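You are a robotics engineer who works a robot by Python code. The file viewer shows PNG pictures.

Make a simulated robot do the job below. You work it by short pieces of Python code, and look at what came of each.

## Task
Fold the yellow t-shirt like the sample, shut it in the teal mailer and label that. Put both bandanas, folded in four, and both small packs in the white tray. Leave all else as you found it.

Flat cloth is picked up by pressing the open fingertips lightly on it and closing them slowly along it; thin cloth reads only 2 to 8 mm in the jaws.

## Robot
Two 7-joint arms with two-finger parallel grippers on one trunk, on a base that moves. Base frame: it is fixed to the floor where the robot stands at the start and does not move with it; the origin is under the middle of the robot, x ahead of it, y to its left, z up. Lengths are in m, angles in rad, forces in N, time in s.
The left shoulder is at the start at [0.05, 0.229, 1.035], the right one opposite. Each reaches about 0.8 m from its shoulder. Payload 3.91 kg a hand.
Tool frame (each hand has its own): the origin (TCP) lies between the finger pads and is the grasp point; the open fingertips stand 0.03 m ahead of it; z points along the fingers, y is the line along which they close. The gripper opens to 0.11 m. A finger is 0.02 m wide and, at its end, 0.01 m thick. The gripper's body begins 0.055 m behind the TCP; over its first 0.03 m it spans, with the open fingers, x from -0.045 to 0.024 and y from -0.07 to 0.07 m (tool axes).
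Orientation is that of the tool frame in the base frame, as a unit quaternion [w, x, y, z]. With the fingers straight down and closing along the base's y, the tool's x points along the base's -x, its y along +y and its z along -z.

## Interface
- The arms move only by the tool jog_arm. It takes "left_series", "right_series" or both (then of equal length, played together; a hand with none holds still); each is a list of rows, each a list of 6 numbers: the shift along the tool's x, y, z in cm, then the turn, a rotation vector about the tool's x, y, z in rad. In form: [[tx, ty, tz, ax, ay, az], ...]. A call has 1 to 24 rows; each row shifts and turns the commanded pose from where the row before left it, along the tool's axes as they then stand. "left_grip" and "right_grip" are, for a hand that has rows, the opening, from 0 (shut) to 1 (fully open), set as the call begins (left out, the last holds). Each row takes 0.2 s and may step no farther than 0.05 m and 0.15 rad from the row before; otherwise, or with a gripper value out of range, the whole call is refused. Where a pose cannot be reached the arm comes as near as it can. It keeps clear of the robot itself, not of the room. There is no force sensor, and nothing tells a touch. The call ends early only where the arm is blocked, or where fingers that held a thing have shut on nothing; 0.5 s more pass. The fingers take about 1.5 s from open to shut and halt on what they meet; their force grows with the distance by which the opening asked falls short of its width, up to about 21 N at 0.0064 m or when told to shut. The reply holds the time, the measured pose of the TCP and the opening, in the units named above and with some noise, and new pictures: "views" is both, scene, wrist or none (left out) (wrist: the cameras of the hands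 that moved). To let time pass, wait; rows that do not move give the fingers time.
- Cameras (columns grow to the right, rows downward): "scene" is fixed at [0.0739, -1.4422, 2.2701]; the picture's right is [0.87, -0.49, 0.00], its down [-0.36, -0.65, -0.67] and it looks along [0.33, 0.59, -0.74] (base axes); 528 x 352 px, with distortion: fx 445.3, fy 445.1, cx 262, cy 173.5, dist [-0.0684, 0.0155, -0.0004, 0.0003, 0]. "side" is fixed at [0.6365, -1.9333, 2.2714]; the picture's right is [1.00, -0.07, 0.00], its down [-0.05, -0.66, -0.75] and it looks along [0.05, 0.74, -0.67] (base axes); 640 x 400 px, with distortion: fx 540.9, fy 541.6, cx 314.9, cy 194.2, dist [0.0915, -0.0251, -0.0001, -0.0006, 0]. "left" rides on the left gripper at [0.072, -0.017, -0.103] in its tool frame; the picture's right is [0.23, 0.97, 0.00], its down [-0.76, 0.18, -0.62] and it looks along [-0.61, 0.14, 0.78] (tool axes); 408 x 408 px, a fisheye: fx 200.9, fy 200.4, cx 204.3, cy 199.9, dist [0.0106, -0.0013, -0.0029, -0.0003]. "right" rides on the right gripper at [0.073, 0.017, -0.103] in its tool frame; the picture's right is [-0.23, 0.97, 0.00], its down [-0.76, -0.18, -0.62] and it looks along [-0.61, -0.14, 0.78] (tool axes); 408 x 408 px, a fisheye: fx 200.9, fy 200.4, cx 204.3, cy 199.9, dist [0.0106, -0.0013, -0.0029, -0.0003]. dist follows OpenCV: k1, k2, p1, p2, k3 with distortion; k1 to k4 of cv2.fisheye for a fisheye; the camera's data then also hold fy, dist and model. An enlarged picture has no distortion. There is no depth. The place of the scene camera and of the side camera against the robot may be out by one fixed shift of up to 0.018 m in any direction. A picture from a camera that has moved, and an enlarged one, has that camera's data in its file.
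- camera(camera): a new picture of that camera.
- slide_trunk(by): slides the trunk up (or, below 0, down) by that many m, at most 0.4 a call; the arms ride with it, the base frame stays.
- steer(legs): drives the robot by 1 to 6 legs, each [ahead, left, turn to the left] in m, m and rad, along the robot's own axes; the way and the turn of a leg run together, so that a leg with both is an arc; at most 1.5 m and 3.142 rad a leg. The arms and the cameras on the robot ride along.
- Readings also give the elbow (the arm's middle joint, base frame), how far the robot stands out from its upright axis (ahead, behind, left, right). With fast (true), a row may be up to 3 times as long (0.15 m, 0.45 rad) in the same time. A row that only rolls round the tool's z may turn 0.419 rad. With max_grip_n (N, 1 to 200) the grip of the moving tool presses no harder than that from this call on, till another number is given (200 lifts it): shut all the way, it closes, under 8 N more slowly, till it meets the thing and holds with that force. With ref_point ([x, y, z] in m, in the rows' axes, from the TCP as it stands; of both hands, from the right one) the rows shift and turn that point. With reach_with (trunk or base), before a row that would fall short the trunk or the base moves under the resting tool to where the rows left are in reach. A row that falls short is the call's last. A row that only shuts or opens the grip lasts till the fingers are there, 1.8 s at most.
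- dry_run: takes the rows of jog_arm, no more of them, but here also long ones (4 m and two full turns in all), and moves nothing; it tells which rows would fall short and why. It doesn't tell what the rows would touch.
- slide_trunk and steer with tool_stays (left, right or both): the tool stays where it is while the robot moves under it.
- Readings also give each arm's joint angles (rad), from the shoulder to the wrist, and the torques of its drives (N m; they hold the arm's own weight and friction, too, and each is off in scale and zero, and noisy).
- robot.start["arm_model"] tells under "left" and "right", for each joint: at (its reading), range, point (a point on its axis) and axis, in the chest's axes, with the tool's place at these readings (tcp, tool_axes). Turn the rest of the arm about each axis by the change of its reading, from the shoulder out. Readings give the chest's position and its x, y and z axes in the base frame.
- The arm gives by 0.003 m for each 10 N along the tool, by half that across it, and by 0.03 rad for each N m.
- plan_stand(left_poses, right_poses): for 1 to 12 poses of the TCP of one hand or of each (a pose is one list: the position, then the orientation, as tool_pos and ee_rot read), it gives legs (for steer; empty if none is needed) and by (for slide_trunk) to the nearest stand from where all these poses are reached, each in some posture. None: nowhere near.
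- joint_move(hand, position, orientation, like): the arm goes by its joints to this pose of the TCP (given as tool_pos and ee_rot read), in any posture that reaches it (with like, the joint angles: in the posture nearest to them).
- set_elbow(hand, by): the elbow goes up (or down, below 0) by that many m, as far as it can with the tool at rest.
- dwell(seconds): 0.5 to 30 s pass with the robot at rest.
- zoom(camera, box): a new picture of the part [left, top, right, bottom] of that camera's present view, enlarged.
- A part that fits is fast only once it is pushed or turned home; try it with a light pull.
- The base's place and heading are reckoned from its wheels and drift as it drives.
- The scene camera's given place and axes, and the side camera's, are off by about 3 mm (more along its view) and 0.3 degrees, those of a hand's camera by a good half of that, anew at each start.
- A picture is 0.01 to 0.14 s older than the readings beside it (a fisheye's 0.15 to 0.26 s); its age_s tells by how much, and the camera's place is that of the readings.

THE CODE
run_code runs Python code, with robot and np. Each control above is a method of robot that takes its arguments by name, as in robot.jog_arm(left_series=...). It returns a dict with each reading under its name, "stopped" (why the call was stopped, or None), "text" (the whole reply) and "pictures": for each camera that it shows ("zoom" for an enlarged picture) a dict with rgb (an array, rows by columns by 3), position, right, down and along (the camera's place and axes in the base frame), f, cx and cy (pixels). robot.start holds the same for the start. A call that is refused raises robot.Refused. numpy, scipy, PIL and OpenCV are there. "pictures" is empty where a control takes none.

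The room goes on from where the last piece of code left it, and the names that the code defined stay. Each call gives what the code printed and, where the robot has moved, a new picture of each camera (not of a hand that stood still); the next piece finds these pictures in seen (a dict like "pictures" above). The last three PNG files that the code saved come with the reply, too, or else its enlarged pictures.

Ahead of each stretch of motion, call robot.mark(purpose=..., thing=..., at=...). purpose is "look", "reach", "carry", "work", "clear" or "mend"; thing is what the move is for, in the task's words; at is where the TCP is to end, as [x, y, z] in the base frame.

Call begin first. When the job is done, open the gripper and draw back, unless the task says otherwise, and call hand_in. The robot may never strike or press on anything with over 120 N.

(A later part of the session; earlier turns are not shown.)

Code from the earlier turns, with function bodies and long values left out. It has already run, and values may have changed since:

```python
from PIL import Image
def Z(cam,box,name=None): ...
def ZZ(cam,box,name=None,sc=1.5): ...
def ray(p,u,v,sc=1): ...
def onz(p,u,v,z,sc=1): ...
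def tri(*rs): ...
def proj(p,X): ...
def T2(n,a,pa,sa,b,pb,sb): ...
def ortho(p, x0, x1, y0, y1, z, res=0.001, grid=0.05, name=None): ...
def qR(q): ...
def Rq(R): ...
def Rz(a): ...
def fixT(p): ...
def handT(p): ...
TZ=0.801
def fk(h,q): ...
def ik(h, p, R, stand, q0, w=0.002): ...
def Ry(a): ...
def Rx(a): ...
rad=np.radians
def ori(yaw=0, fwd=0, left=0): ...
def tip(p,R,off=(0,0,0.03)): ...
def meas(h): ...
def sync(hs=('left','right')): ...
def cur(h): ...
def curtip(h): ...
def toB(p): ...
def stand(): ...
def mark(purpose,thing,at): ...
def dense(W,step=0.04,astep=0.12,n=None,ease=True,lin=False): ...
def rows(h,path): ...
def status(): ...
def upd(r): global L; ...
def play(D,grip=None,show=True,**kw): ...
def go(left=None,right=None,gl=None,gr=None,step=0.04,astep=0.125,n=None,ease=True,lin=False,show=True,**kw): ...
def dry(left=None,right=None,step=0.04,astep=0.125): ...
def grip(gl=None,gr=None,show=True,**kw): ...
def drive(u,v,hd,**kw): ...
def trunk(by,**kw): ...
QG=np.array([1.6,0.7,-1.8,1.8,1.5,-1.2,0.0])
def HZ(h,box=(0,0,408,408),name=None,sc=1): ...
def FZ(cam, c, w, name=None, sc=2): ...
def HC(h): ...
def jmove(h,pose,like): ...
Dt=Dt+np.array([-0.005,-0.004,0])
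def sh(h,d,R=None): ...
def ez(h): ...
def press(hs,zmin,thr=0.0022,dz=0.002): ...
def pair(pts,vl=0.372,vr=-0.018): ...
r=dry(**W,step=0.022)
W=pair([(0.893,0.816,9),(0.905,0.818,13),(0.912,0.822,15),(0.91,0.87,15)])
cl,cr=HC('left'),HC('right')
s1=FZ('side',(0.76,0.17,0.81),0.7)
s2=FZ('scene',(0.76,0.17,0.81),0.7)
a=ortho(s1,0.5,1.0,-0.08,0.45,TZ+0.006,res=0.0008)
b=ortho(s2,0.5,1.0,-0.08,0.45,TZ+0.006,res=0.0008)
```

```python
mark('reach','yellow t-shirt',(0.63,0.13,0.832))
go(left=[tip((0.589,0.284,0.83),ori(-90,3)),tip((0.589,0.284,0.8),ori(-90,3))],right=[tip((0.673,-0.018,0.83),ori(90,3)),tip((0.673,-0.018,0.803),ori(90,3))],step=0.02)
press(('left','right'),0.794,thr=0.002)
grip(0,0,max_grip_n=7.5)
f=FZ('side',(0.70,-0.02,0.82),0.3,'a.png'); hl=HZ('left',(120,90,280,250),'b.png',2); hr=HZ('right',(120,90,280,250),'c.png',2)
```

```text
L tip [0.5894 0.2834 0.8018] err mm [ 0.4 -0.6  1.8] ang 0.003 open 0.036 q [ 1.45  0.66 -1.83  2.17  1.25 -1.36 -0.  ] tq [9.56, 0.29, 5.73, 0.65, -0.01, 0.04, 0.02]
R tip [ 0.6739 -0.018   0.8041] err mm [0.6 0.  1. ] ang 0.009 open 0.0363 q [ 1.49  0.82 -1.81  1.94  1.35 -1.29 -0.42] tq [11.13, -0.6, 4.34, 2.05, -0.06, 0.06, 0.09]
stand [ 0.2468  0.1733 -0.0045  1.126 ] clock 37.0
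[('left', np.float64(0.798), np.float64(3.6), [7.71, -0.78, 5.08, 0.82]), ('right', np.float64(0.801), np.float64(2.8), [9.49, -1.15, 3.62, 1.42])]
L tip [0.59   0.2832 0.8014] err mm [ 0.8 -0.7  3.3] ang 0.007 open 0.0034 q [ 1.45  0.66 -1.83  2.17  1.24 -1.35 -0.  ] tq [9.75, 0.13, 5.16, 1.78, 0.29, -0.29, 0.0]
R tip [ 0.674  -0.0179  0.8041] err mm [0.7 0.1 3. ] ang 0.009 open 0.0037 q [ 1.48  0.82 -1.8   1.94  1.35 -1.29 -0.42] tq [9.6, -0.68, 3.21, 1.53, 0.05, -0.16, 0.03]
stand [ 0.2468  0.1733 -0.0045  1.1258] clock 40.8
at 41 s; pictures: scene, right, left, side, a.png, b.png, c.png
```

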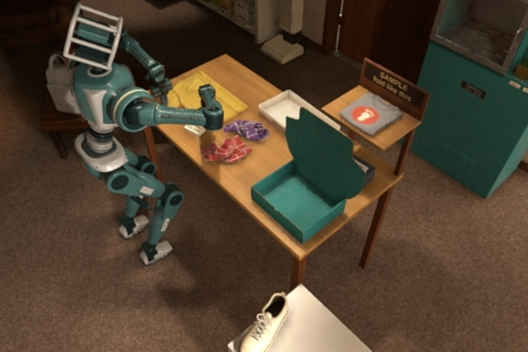

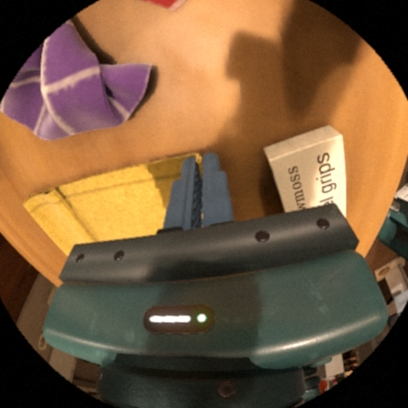

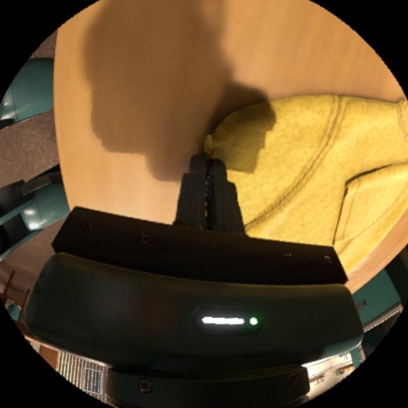

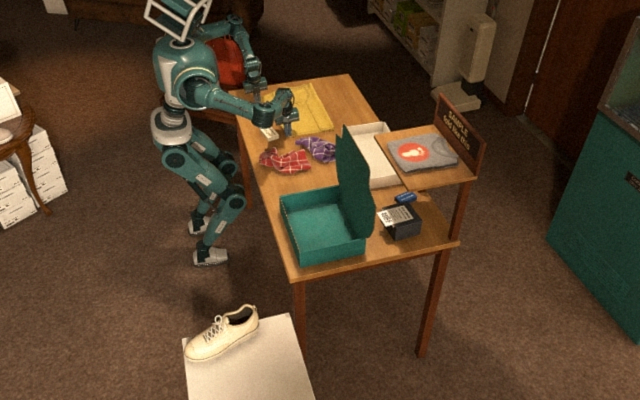

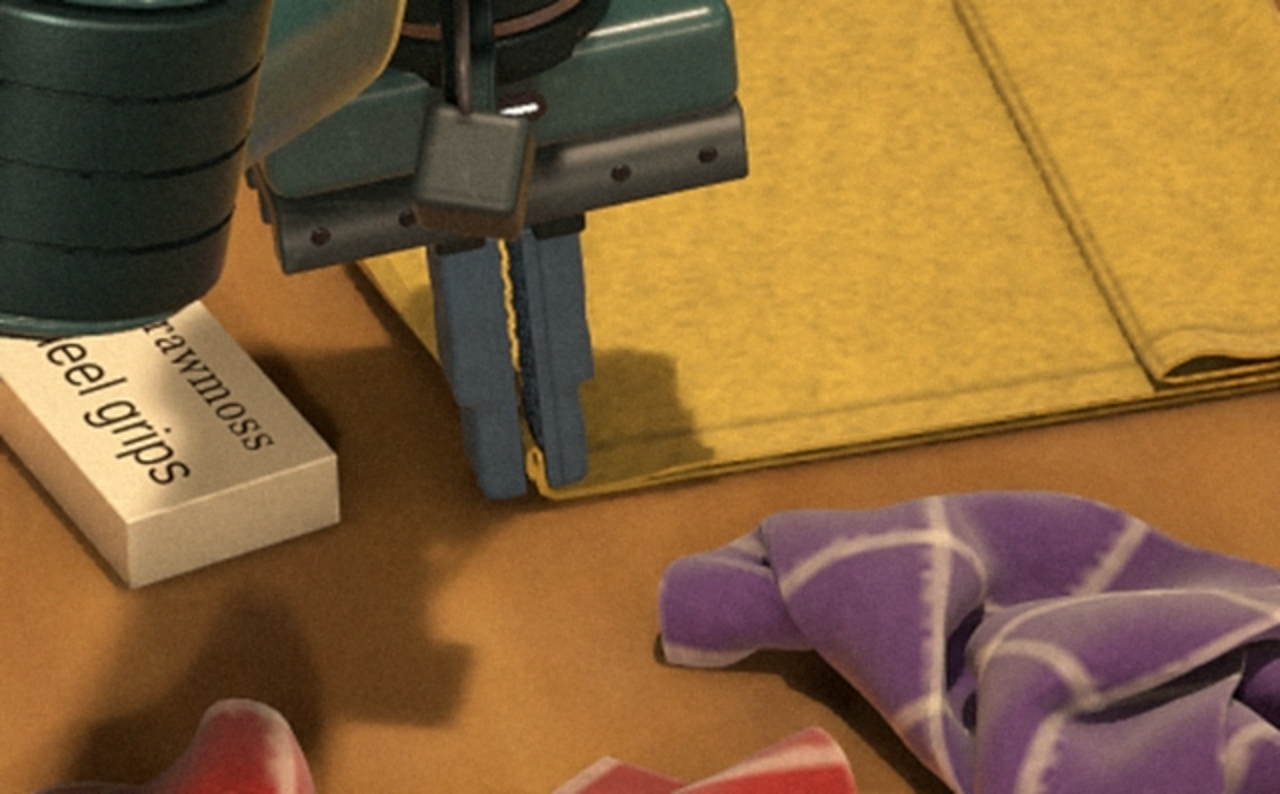

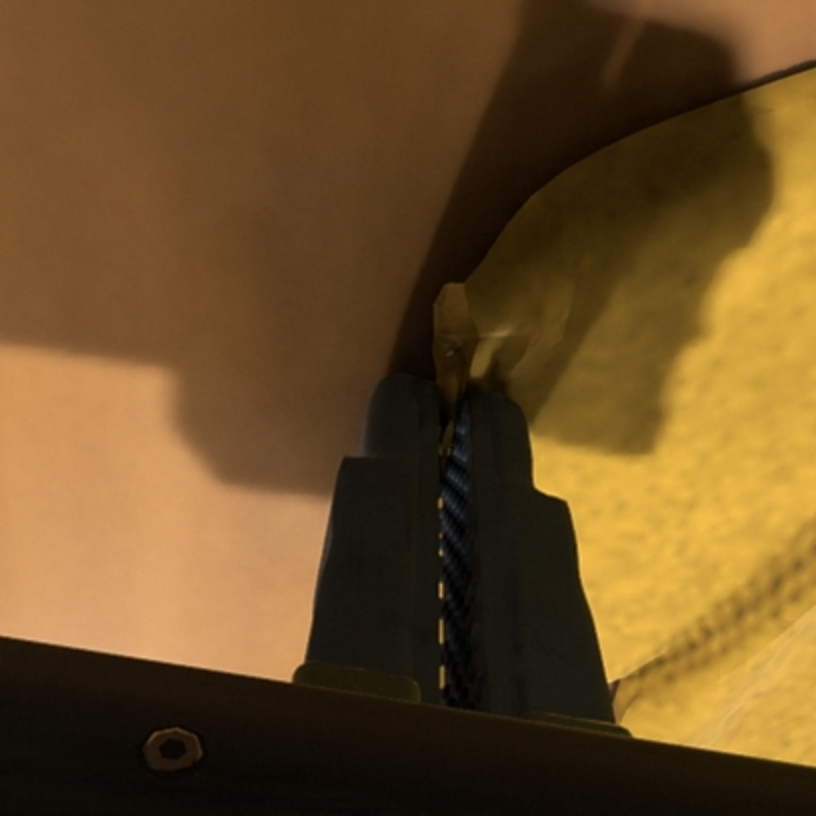

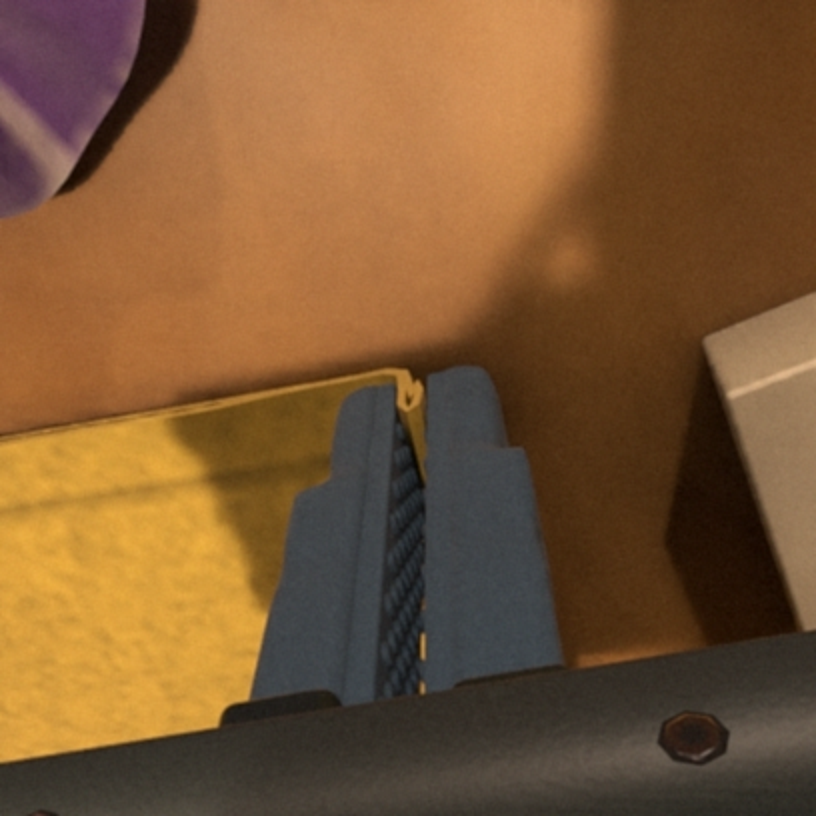

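```python
print(onz(f,1160,385,TZ+0.005,2))
PL=[(0.60,0.84,3),(0.625,0.87,0),(0.675,0.896,-4),(0.74,0.898,-8),(0.80,0.86,-12),(0.827,0.823,-14)]
PR=[(0.675,0.815,3),(0.682,0.826,-2),(0.698,0.838,-10),(0.722,0.84,-18),(0.74,0.832,-25),(0.748,0.822,-28)]
W=dict(left=[tip((u,0.284,z),ori(-90,a)) for u,z,a in PL],right=[tip((u,-0.018,z),ori(90,a)) for u,z,a in PR])
r=dry(**W,step=0.018)
if 'short' not in r['text']:
    mark('work','yellow t-shirt',(0.79,0.133,0.85))
    go(**W,step=0.018)
    s1=FZ('side',(0.78,0.17,0.81),0.6,'b.png'); s2=FZ('scene',(0.78,0.17,0.81),0.6)
    cl,cr=HC('left'),HC('right')
    ims=[ortho(c,0.62,0.95,-0.08,0.45,TZ+0.008,res=0.0008) for c in (s1,s2,cl,cr)]
    Image.fromarray(np.vstack([np.hstack(ims[:2]),np.hstack(ims[2:])])).save('a.png')
```

```text
[ 0.8235 -0.0308  0.806 ]
rows 20 every row is in reach
L tip [0.8276 0.2843 0.8231] err mm [0.4 0.3 0.2] ang 0.007 open 0.0034 q [ 1.44  0.07 -1.66  0.54  1.7  -1.62 -1.1 ] tq [19.61, 0.56, 5.03, 1.11, -0.02, -0.28, 0.08]
R tip [ 0.7482 -0.0172  0.823 ] err mm [0.1 0.7 1.1] ang 0.007 open 0.0037 q [ 1.44  0.37 -1.74  0.92  1.86 -1.74 -1.03] tq [16.03, -0.28, 3.17, 0.96, 0.15, -0.35, 0.1]
stand [ 0.2468  0.1733 -0.0045  1.1301] clock 45.3
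at 45 s; pictures: scene, right, left, side, b.png, a.png
```

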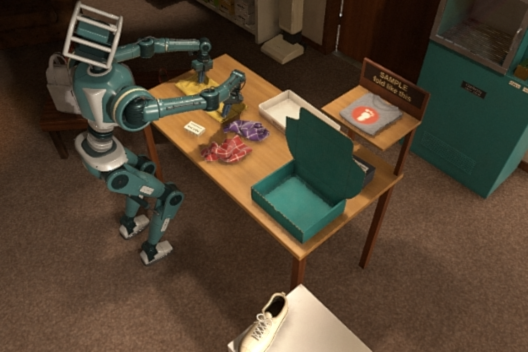

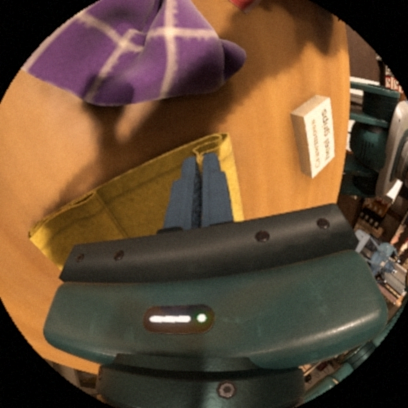

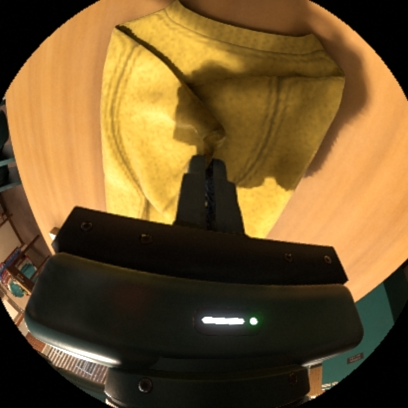

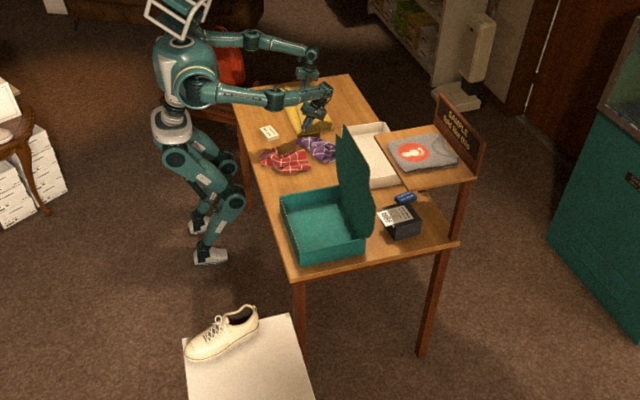

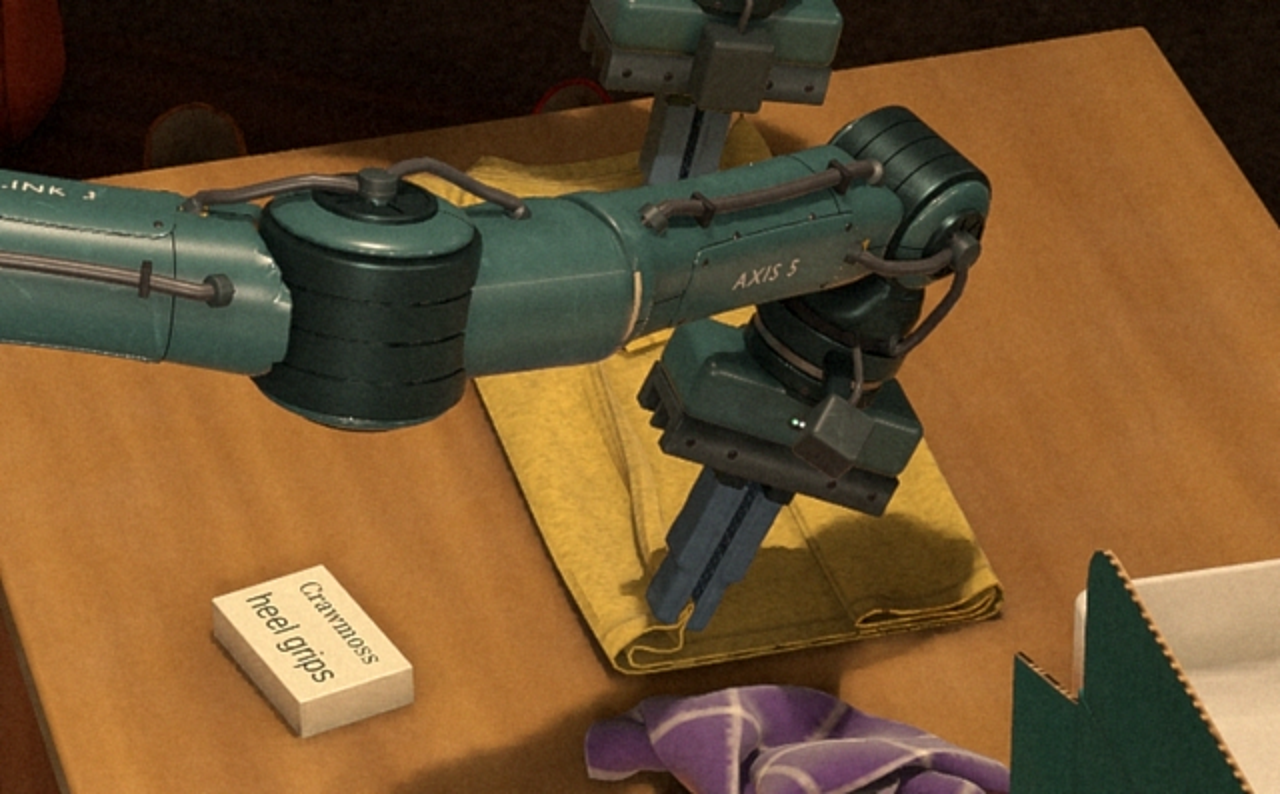

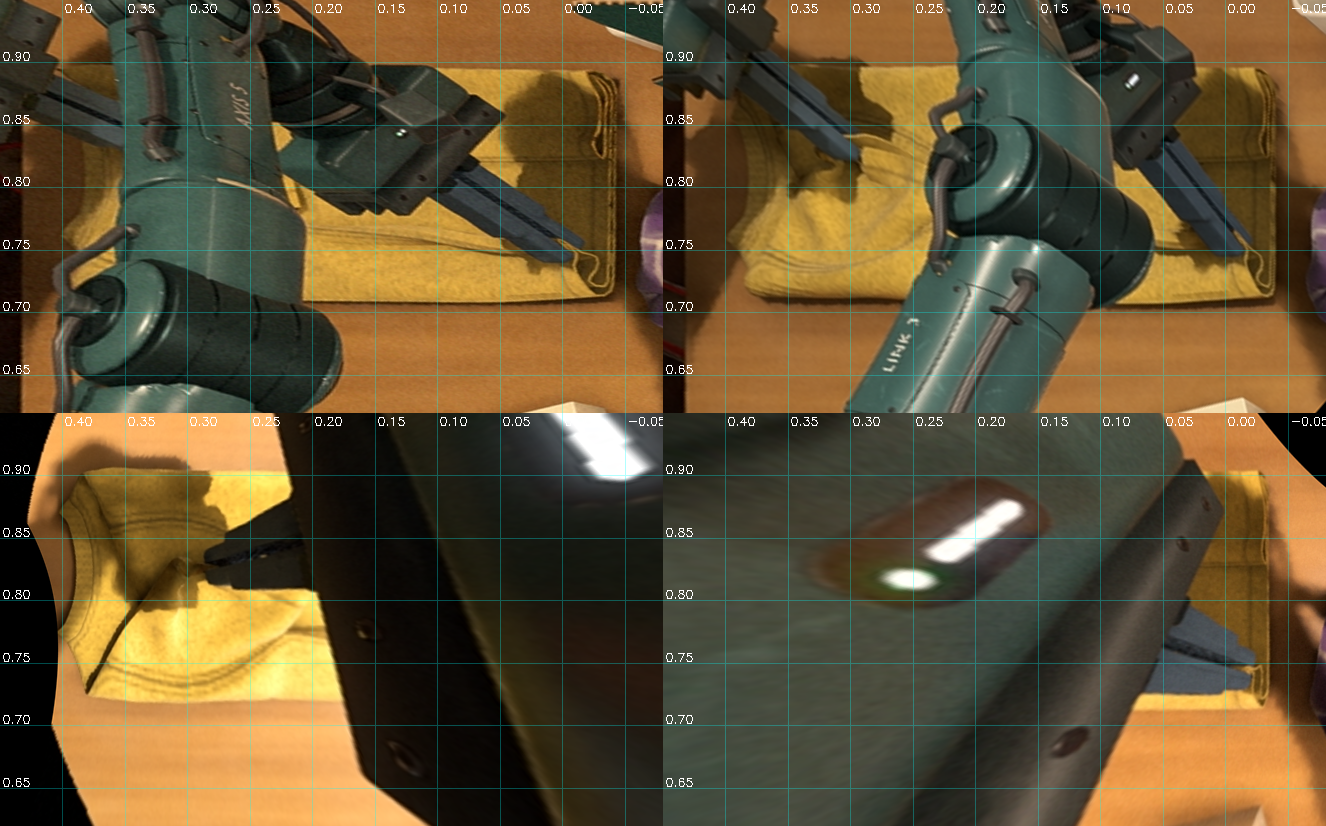

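```python
go(left=[tip((0.832,0.284,0.821),ori(-90,-12))],right=[tip((0.755,-0.018,0.82),ori(90,-28))],n=2,show=False)
mark('clear','yellow t-shirt',(0.80,0.133,0.93))
go(left=[tip((0.84,0.284,0.824),ori(-90,-9)),tip((0.855,0.284,0.828),ori(-90,-3)),tip((0.858,0.284,0.85),ori(-90,2)),tip((0.83,0.27,0.93),ori(-70,10))],
   right=[tip((0.762,-0.018,0.825),ori(90,-26)),tip((0.776,-0.018,0.83),ori(90,-20)),tip((0.782,-0.018,0.85),ori(90,-14)),tip((0.79,-0.05,0.93),ori(70,0))],gl=0.05,gr=0.05,step=0.02,astep=0.1,max_grip_n=200)
s1=FZ('side',(0.78,0.17,0.81),0.6,'b.png'); s2=FZ('scene',(0.78,0.17,0.81),0.6)
cl,cr=HC('left'),HC('right')
ims=[ortho(c,0.62,0.95,-0.08,0.45,TZ+0.008,res=0.0008) for c in (s1,s2,cl,cr)]
Image.fromarray(np.vstack([np.hstack(ims[:2]),np.hstack(ims[2:])])).save('a.png')
```

```text
L tip [0.8301 0.2706 0.9312] err mm [-0.   0.5  1.2] ang 0.006 open 0.0496 q [ 1.66  0.38 -1.66  1.3   1.52 -1.43 -0.29] tq [17.12, -0.05, 8.77, -1.2, -0.02, -0.2, -0.04]
R tip [ 0.79   -0.0493  0.9311] err mm [-0.2  0.6  1.1] ang 0.006 open 0.0505 q [ 1.7   0.67 -1.71  1.41  1.68 -1.52 -0.49] tq [14.61, -0.82, 5.01, 0.58, 0.11, -0.13, -0.01]
stand [ 0.2468  0.1733 -0.0045  1.1305] clock 48.5
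at 49 s; pictures: scene, right, left, side, b.png, a.png
```

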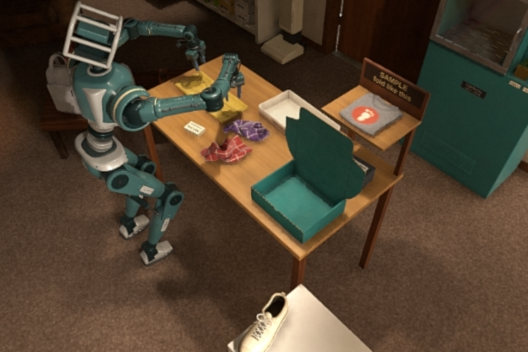

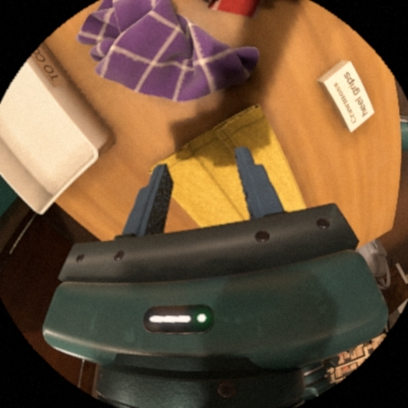

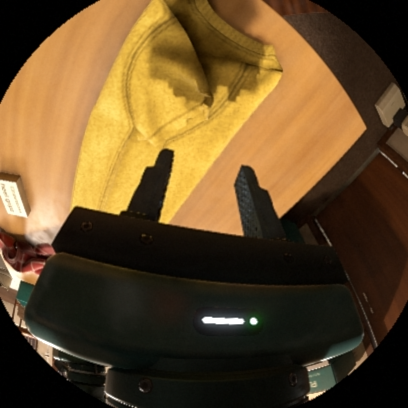

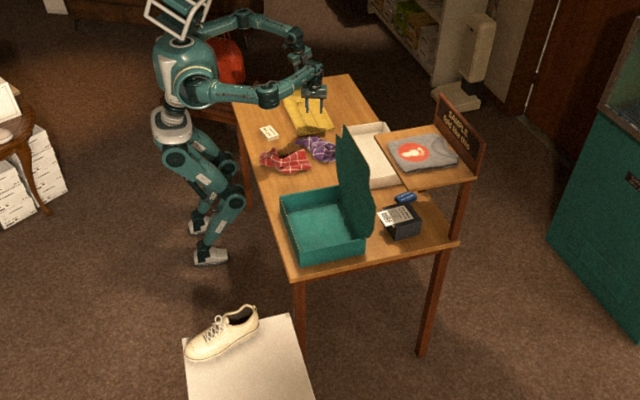

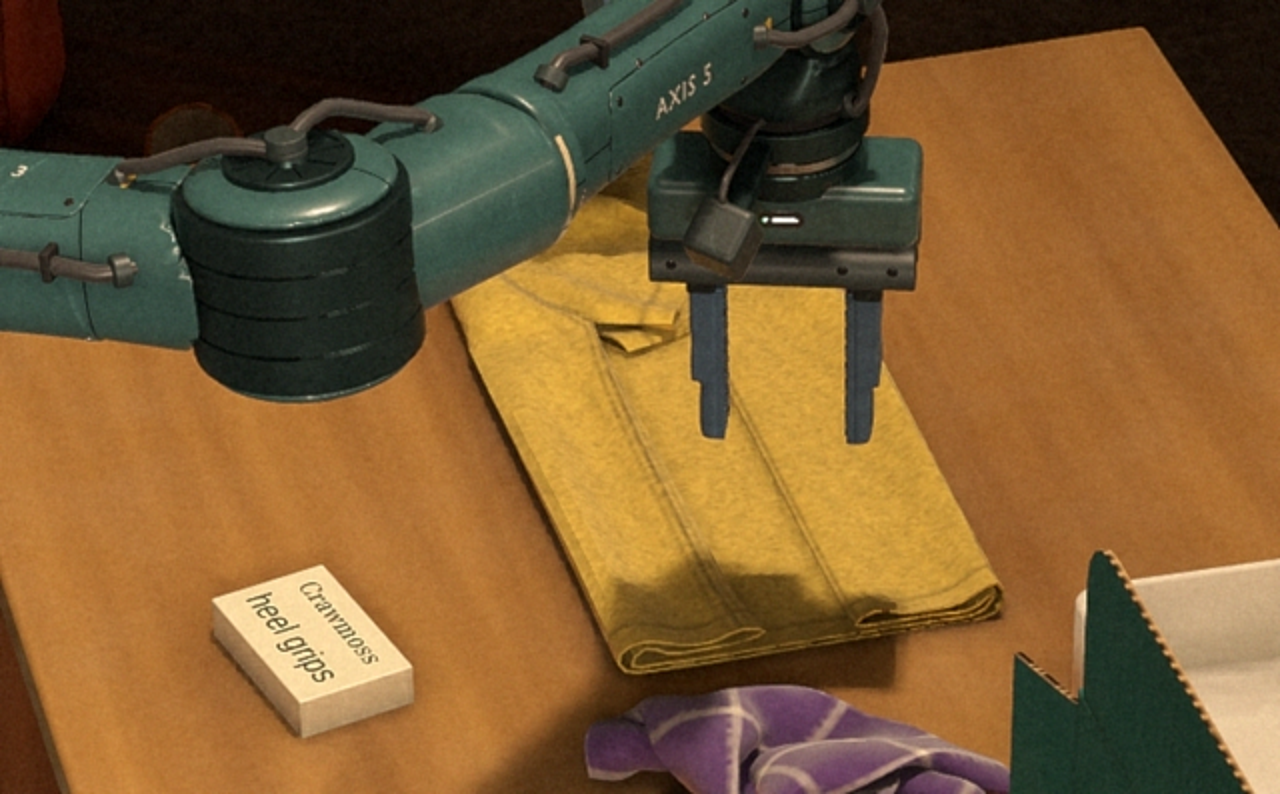

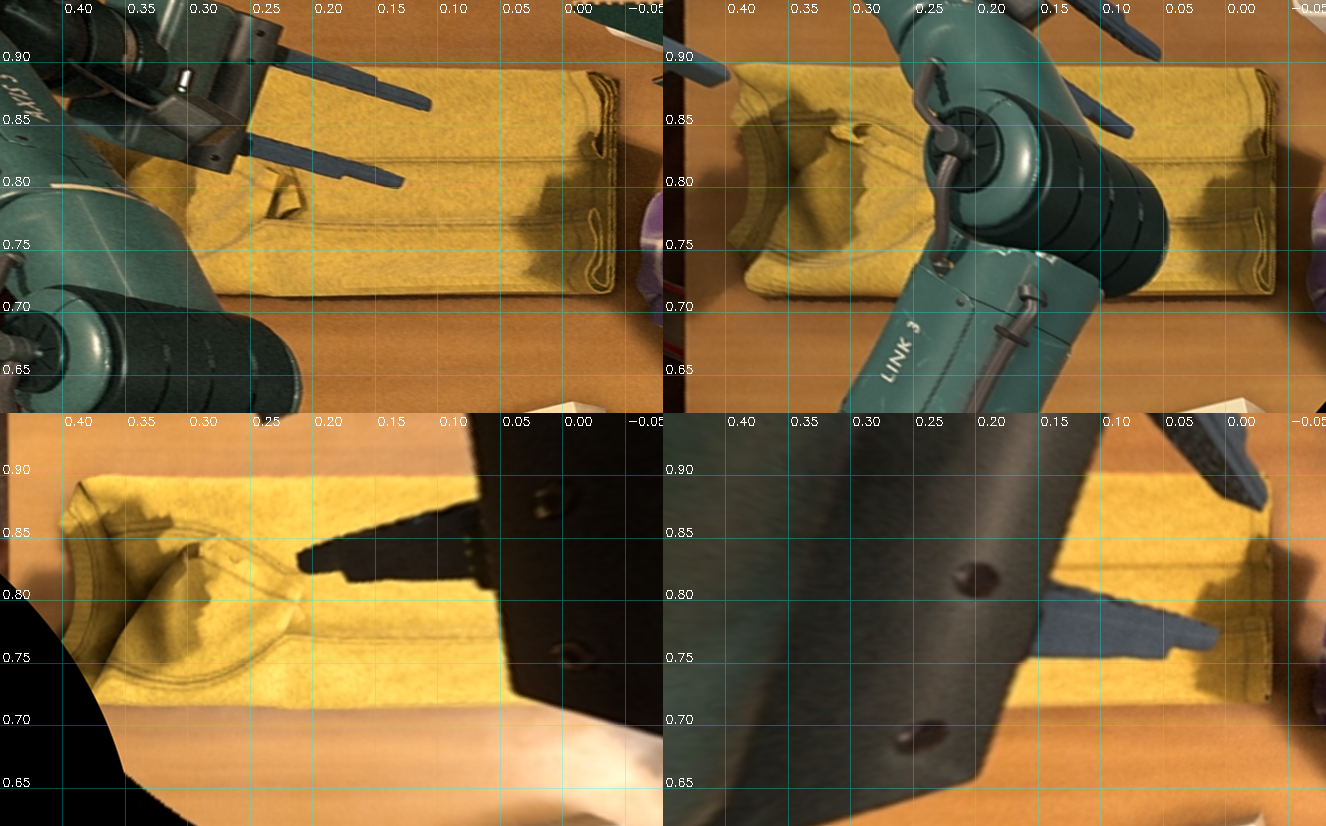

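```python
hl=HZ('left',(90,0,290,200),'a.png',2); g=FZ('scene',(0.8,0.3,0.82),0.3,'b.png')
def reach(st,items,q0=None):
    for h,pose in items:
        q=QG.copy() if q0 is None else np.array(q0)
        q[6]=0.8
        q,e,pts=ik(h,*pose,st,q); print(' ',h,(pose[0]+pose[1][:,2]*0.03).round(3),np.round(q,2),'%.4f'%e,'elbow',pts[3].round(2),'wrist',pts[5].round(2))
for st,v,z,l in (((0.27,0.13,rad(13),1.125),-0.02,0.803,5),((0.27,0.13,rad(13),1.125),0.09,0.96,0),((0.27,0.30,rad(13),1.125),0.38,0.82,-8)):
    print(st); reach(st,[('right',tip((0.867,v,z),ori(0,5,l))),('left',tip((0.742,v,z),ori(0,20,l)))])
```

```text
(0.27, 0.13, np.float64(0.22689280275926285), 1.125)
  right [ 0.867 -0.02   0.803] [ 1.51  0.81 -1.81  1.41  1.57 -1.16  0.83] 0.0000 elbow [ 0.64 -0.24  1.11] wrist [ 0.85 -0.04  1.02]
  left [ 0.742 -0.02   0.803] [ 1.19 -0.36 -1.57  1.16  0.83 -1.41  1.29] 0.0400 elbow [0.55 0.3  1.02] wrist [0.65 0.01 1.01]
(0.27, 0.13, np.float64(0.22689280275926285), 1.125)
  right [0.867 0.09  0.96 ] [ 1.77  0.51 -1.73  1.3   1.68 -1.51  1.  ] 0.0000 elbow [ 0.67 -0.15  1.18] wrist [0.85 0.09 1.18]
  left [0.742 0.09  0.96 ] [ 1.8  -0.13 -1.68  1.43  1.47 -1.39  1.36] 0.0000 elbow [0.57 0.37 1.19] wrist [0.67 0.09 1.17]
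(0.27, 0.3, np.float64(0.22689280275926285), 1.125)
  right [0.867 0.38  0.82 ] [ 1.5  -0.01 -1.81  0.74  1.55 -1.42  0.99] 0.0001 elbow [0.67 0.18 1.1 ] wrist [0.85 0.41 1.04]
  left [0.742 0.38  0.82 ] [ 1.47  0.31 -1.77  1.71  1.13 -1.12  1.33] 0.0000 elbow [0.54 0.67 1.09] wrist [0.67 0.41 1.02]
at 49 s; pictures: a.png, b.png
```

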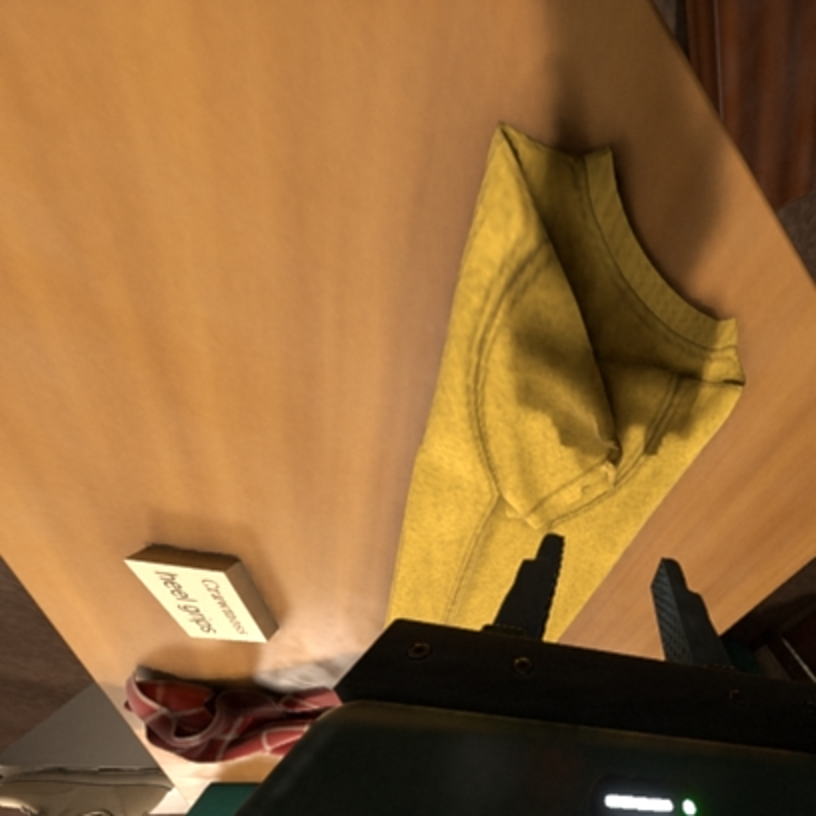

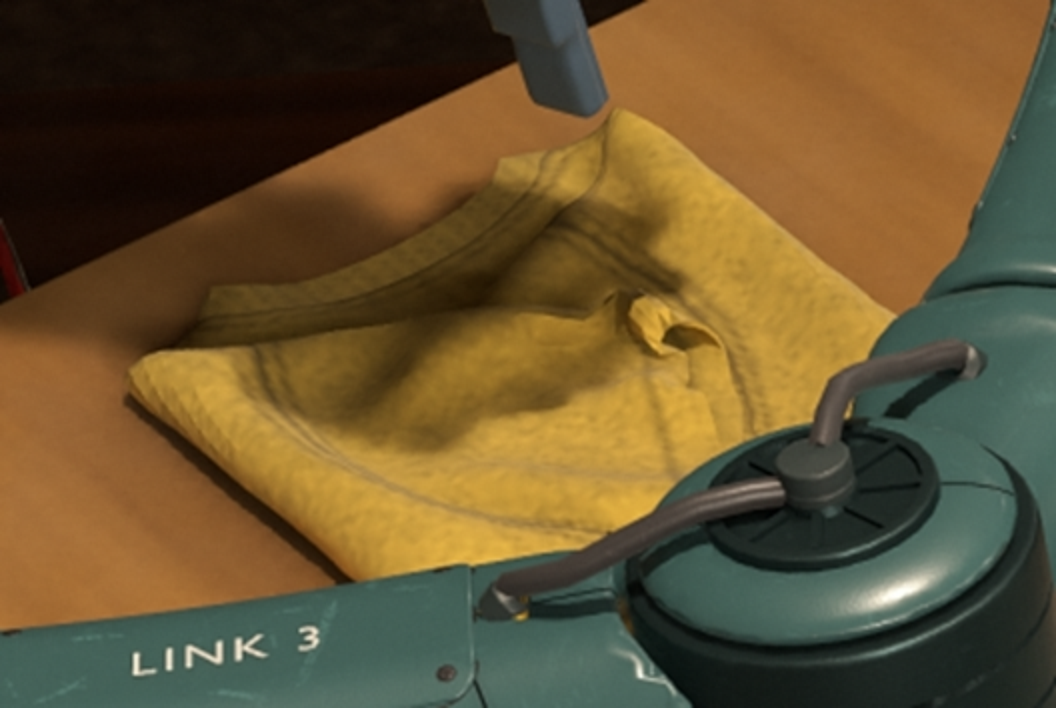

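```python
for st,v,z,l in (((0.27,0.03,rad(11),1.13),-0.016,0.803,6),((0.27,0.03,rad(11),1.13),0.04,0.91,0),((0.27,0.31,rad(11),1.13),0.37,0.83,-15),((0.27,0.31,rad(11),1.13),0.39,0.81,-10),((0.27,0.31,rad(11),1.13),0.25,1.05,0)):
    print(st); reach(st,[('right',tip((0.868,v,z),ori(0,0,l))),('left',tip((0.742,v,z),ori(0,14,l)))])
# plinth with the shoe
P=fixT(robot.start['pictures']['side']); Q=fixT(robot.start['pictures']['scene'])
print('plinth',tri(ray(P,289,313),ray(Q,301,284)), tri(ray(P,182,319),ray(Q,228,346)))
k1=FZ('side',(0.35,0.2,0.45),0.9,'a.png',1.5)
```

```text
(0.27, 0.03, np.float64(0.19198621771937624), 1.13)
  right [ 0.868 -0.016  0.803] [ 1.46  0.46 -1.75  1.13  1.65 -1.24  0.85] 0.0000 elbow [ 0.67 -0.25  1.1 ] wrist [ 0.87 -0.04  1.02]
  left [ 0.742 -0.016  0.803] [ 1.49 -0.24 -1.86  1.21  1.32 -1.32  1.32] 0.0000 elbow [0.58 0.23 1.1 ] wrist [ 0.69 -0.04  1.02]
(0.27, 0.03, np.float64(0.19198621771937624), 1.13)
  right [0.868 0.04  0.91 ] [ 1.64  0.26 -1.72  1.01  1.7  -1.5   0.93] 0.0000 elbow [ 0.67 -0.19  1.15] wrist [0.87 0.04 1.13]
  left [0.742 0.04  0.91 ] [ 1.7   0.04 -1.74  1.52  1.47 -1.35  1.31] 0.0000 elbow [0.58 0.32 1.17] wrist [0.69 0.04 1.12]
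(0.27, 0.31, np.float64(0.19198621771937624), 1.13)
  right [0.868 0.37  0.83 ] [ 1.45 -0.26 -1.8   0.26  1.54 -1.58  0.73] 0.0006 elbow [0.63 0.25 1.09] wrist [0.87 0.43 1.04]
  left [0.742 0.37  0.83 ] [ 1.47  0.34 -1.74  1.66  1.32 -1.04  1.23] 0.0000 elbow [0.55 0.69 1.1 ] wrist [0.69 0.43 1.04]
(0.27, 0.31, np.float64(0.19198621771937624), 1.13)
  right [0.868 0.39  0.81 ] [ 1.41 -0.3  -1.77  0.17  1.55 -1.49  0.69] 0.0021 elbow [0.62 0.26 1.08] wrist [0.87 0.43 1.03]
  left [0.742 0.39  0.81 ] [ 1.46  0.34 -1.78  1.65  1.27 -1.08  1.23] 0.0000 elbow [0.55 0.68 1.09] wrist [0.69 0.43 1.02]
(0.27, 0.31, np.float64(0.19198621771937624), 1.13)
  right [0.868 0.25  1.05 ] [ 1.88  0.42 -1.67  1.06  1.8  -1.73  0.84] 0.0000 elbow [0.66 0.04 1.22] wrist [0.87 0.25 1.27]
  left [0.742 0.25  1.05 ] [ 1.95 -0.18 -1.58  1.21  1.72 -1.54  1.21] 0.0000 elbow [0.56 0.52 1.24] wrist [0.69 0.25 1.26]
plinth (array([ 0.456 , -0.8715,  0.6604]), np.float64(0.0006)) (array([ 0.0804, -0.9005,  0.781 ]), np.float64(0.0252))
at 49 s; pictures: a.png
```

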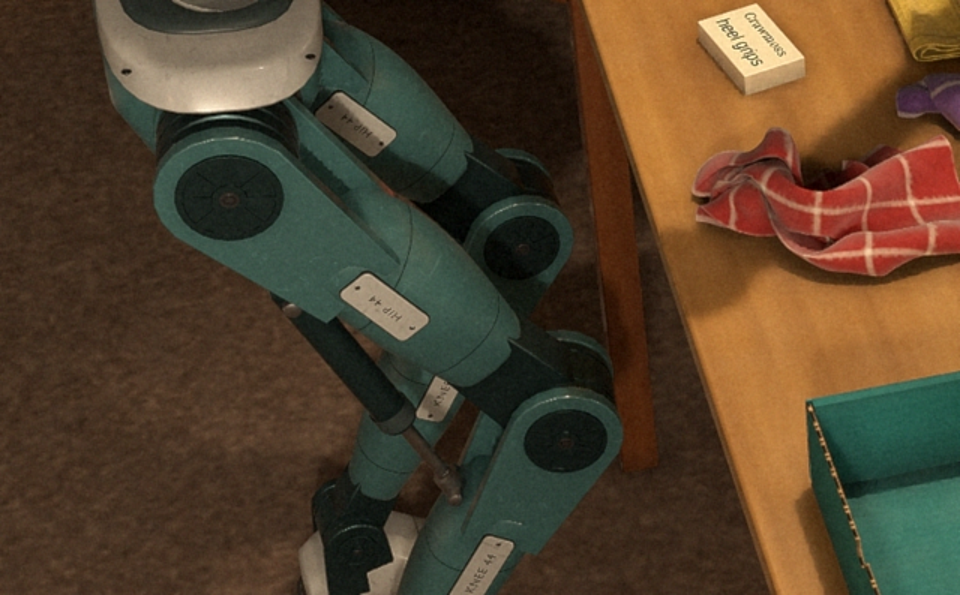

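```python
def onv(p,u,v,y,sc=1):
    o,d=ray(p,u,v,sc); return o+d*(y-o[1])/d[1]
def onu(p,u,v,x,sc=1):
    o,d=ray(p,u,v,sc); return o+d*(x-o[0])/d[0]
k2=FZ('scene',(0.35,0.1,0.45),0.7,'a.png',1.8)
for y in (-0.05,0,0.05): print('R knee axis',onv(k1,566,440,y,1.5),'front',onv(k1,622,430,y,1.5))
for y in (0.24,0.29,0.34): print('L knee axis',onv(k1,521,247,y,1.5),'front',onv(k1,573,240,y,1.5))
print('leg foot',onz(k1,622,470,0,1.5),onz(k1,658,467,0,1.5))
print('plinth',onz(P,182,319,0.66),onz(P,289,313,0.66),onz(Q,228,346,0.66))
```

```text
R knee axis [ 0.3925 -0.05    0.4807] front [ 0.4416 -0.05    0.4799]
R knee axis [0.3969 0.     0.4353] front [0.4472 0.     0.4344]
R knee axis [0.4013 0.05   0.3899] front [0.4529 0.05   0.389 ]
L knee axis [0.4    0.24   0.4679] front [0.4489 0.24   0.4653]
L knee axis [0.404  0.29   0.4281] front [0.454  0.29   0.4254]
L knee axis [0.408  0.34   0.3883] front [0.4591 0.34   0.3855]
leg foot [0.4892 0.4148 0.    ] [0.5277 0.4086 0.    ]
plinth [ 0.0899 -0.789   0.66  ] [ 0.4556 -0.8718  0.66  ] [ 0.0822 -0.8754  0.66  ]
at 49 s; pictures: a.png
```

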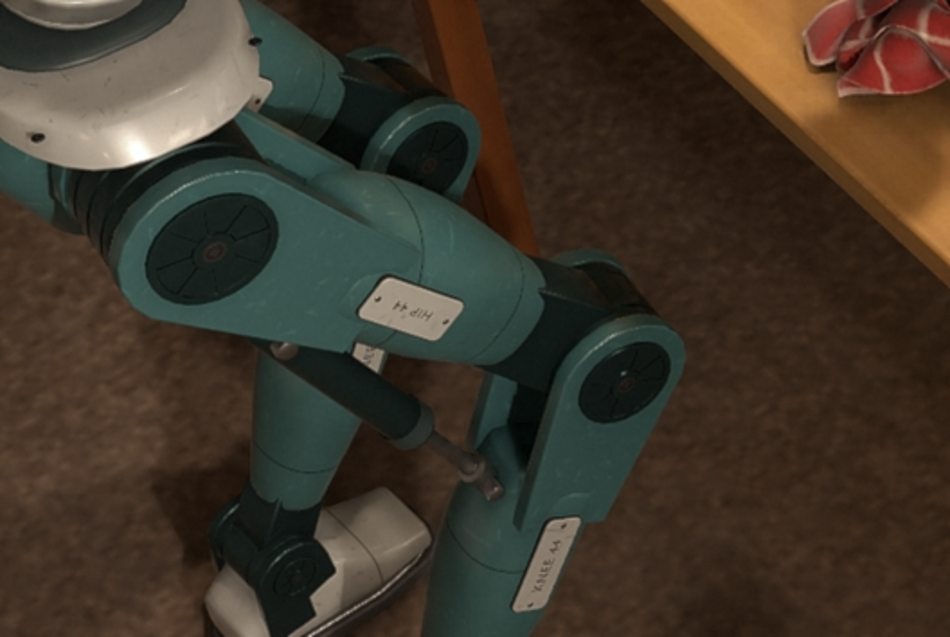

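```python
mark('reach','yellow t-shirt',(0.805,-0.016,0.835))
drive(0.275,0.03,rad(12.5))
W=dict(left=[tip((0.76,0.10,0.91),ori(-20,14,3)),tip((0.742,-0.012,0.86),ori(0,14,6))],right=[tip((0.868,-0.04,0.91),ori(25,0,3)),tip((0.868,-0.016,0.86),ori(0,0,6))])
r=dry(**W)
if 'short' not in r['text']:
    go(**W,gl=0.042,gr=0.042)
    s1=FZ('side',(0.8,0.0,0.88),0.45,'b.png')
    cl,cr=HC('left'),HC('right')
    ims=[ortho(c,0.55,0.95,-0.15,0.2,TZ+0.006,res=0.0006) for c in (cl,cr)]
    Image.fromarray(np.hstack(ims)).save('a.png')
```

```text
L tip [0.8208 0.2496 0.9308] err mm [0. 0. 0.] ang 0.000 open 0.0496 q [ 1.66  0.38 -1.66  1.3   1.53 -1.43 -0.29] tq [17.46, -0.12, 8.54, -0.5, -0.14, 0.04, 0.01]
R tip [ 0.8523 -0.0715  0.9309] err mm [0. 0. 0.] ang 0.000 open 0.0505 q [ 1.7   0.67 -1.71  1.4   1.68 -1.52 -0.5 ] tq [13.97, -1.82, 4.82, 0.49, 0.0, -0.02, 0.06]
stand [0.2701 0.0242 0.2105 1.1306] clock 50.6
rows 13 every row is in reach
L tip [ 0.7412 -0.0118  0.8596] err mm [-0.7 -0.  -0.4] ang 0.007 open 0.0415 q [ 1.54 -0.21 -1.73  1.29  1.31 -1.46  1.31] tq [14.88, 0.73, 8.5, 0.71, -0.27, -0.09, 0.03]
R tip [ 0.8679 -0.0164  0.8598] err mm [-0.2 -0.4 -0.2] ang 0.004 open 0.0425 q [ 1.56  0.54 -1.73  1.25  1.68 -1.32  0.92] tq [15.27, -0.74, 4.72, 0.85, 0.15, -0.03, 0.03]
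stand [0.2702 0.0239 0.2105 1.1309] clock 53.7
at 54 s; pictures: scene, right, left, side, b.png, a.png
```

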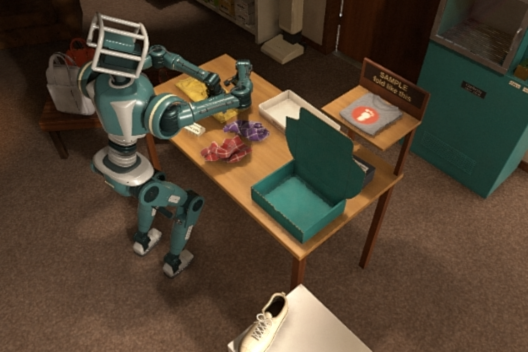

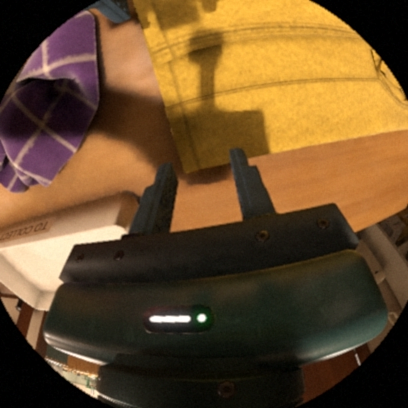

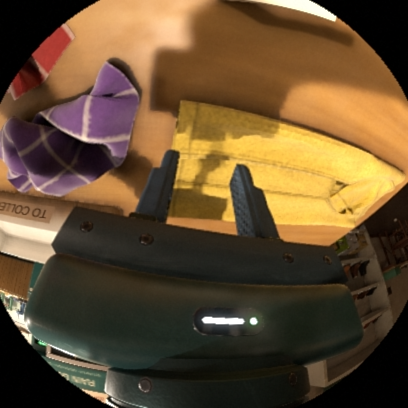

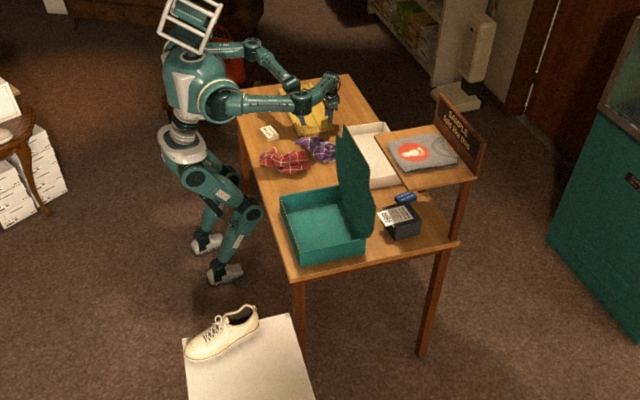

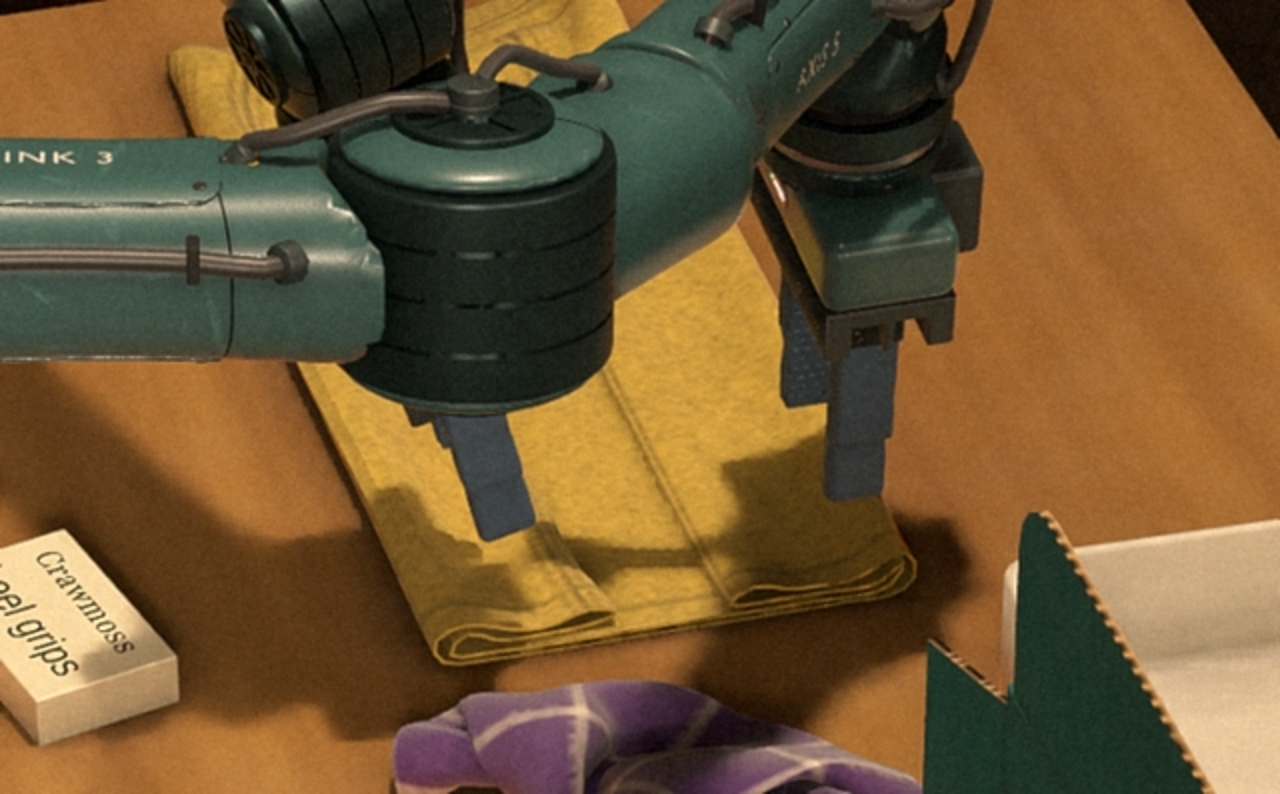

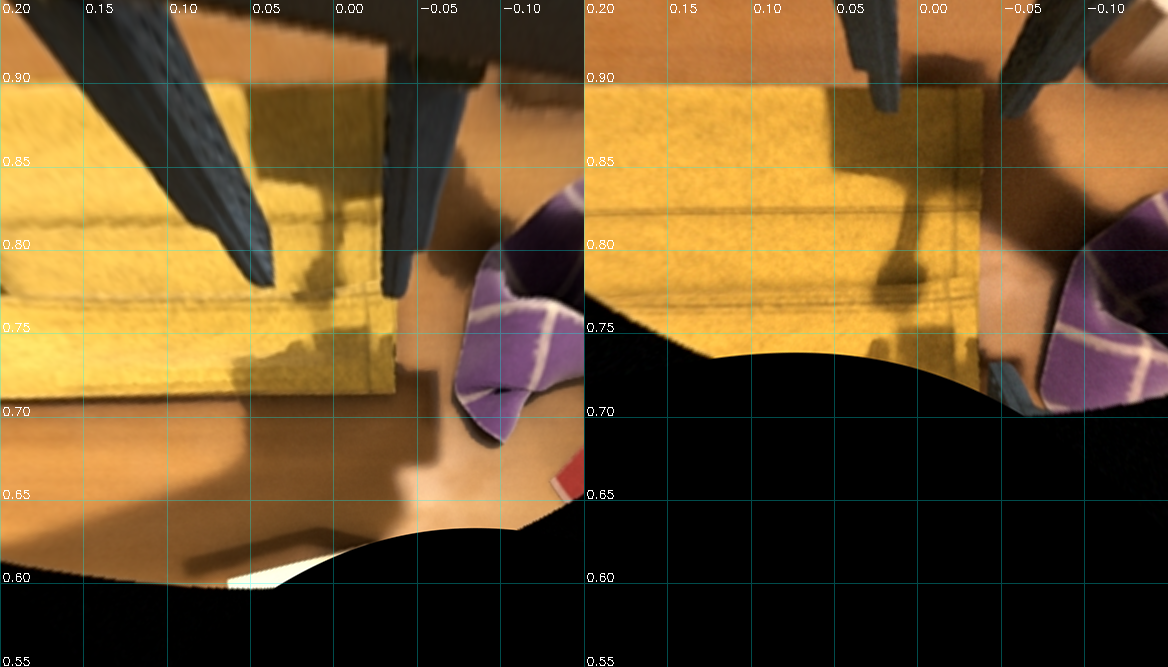

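```python
Dt=Dt+np.array([0,0.005,0])
go(left=[tip((0.742,-0.015,0.803),ori(0,14,6))],right=[tip((0.868,-0.015,0.803),ori(0,0,6))],step=0.015)
press(('left','right'),0.796,thr=0.002)
grip(0,0,max_grip_n=7.5)
f=FZ('side',(0.80,-0.02,0.82),0.3,'a.png'); hl=HZ('left',(120,90,280,250),'b.png',2); hr=HZ('right',(120,90,280,250),'c.png',2)
```

```text
L tip [ 0.7417 -0.0155  0.8038] err mm [-0.3 -0.6  0.8] ang 0.003 open 0.0418 q [ 1.43 -0.26 -1.8   1.2   1.24 -1.38  1.3 ] tq [13.44, -1.48, 8.05, 1.1, -0.06, -0.1, 0.1]
R tip [ 0.8675 -0.0149  0.8066] err mm [-0.5  0.1  3.6] ang 0.002 open 0.0425 q [ 1.48  0.52 -1.78  1.2   1.66 -1.23  0.89] tq [12.69, -1.42, 2.88, 0.58, 0.07, 0.24, 0.04]
stand [0.2702 0.0289 0.2105 1.1306] clock 55.2
[('left', np.float64(0.801), np.float64(2.9), [11.57, -0.53, 6.94, 1.28])]
L tip [ 0.7415 -0.0147  0.8038] err mm [-0.8  0.2  2.8] ang 0.008 open 0.0056 q [ 1.43 -0.25 -1.8   1.21  1.23 -1.38  1.31] tq [11.05, -1.95, 6.69, 1.44, 0.41, 0.0, 0.15]
R tip [ 0.8675 -0.0142  0.8069] err mm [-0.5  0.6  3.9] ang 0.006 open 0.0102 q [ 1.48  0.52 -1.77  1.2   1.66 -1.23  0.88] tq [12.03, -0.51, 2.55, 0.51, -0.1, -0.14, 0.02]
stand [0.2702 0.0289 0.2105 1.1305] clock 59.6
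at 60 s; pictures: scene, right, left, side, a.png, b.png, c.png
```

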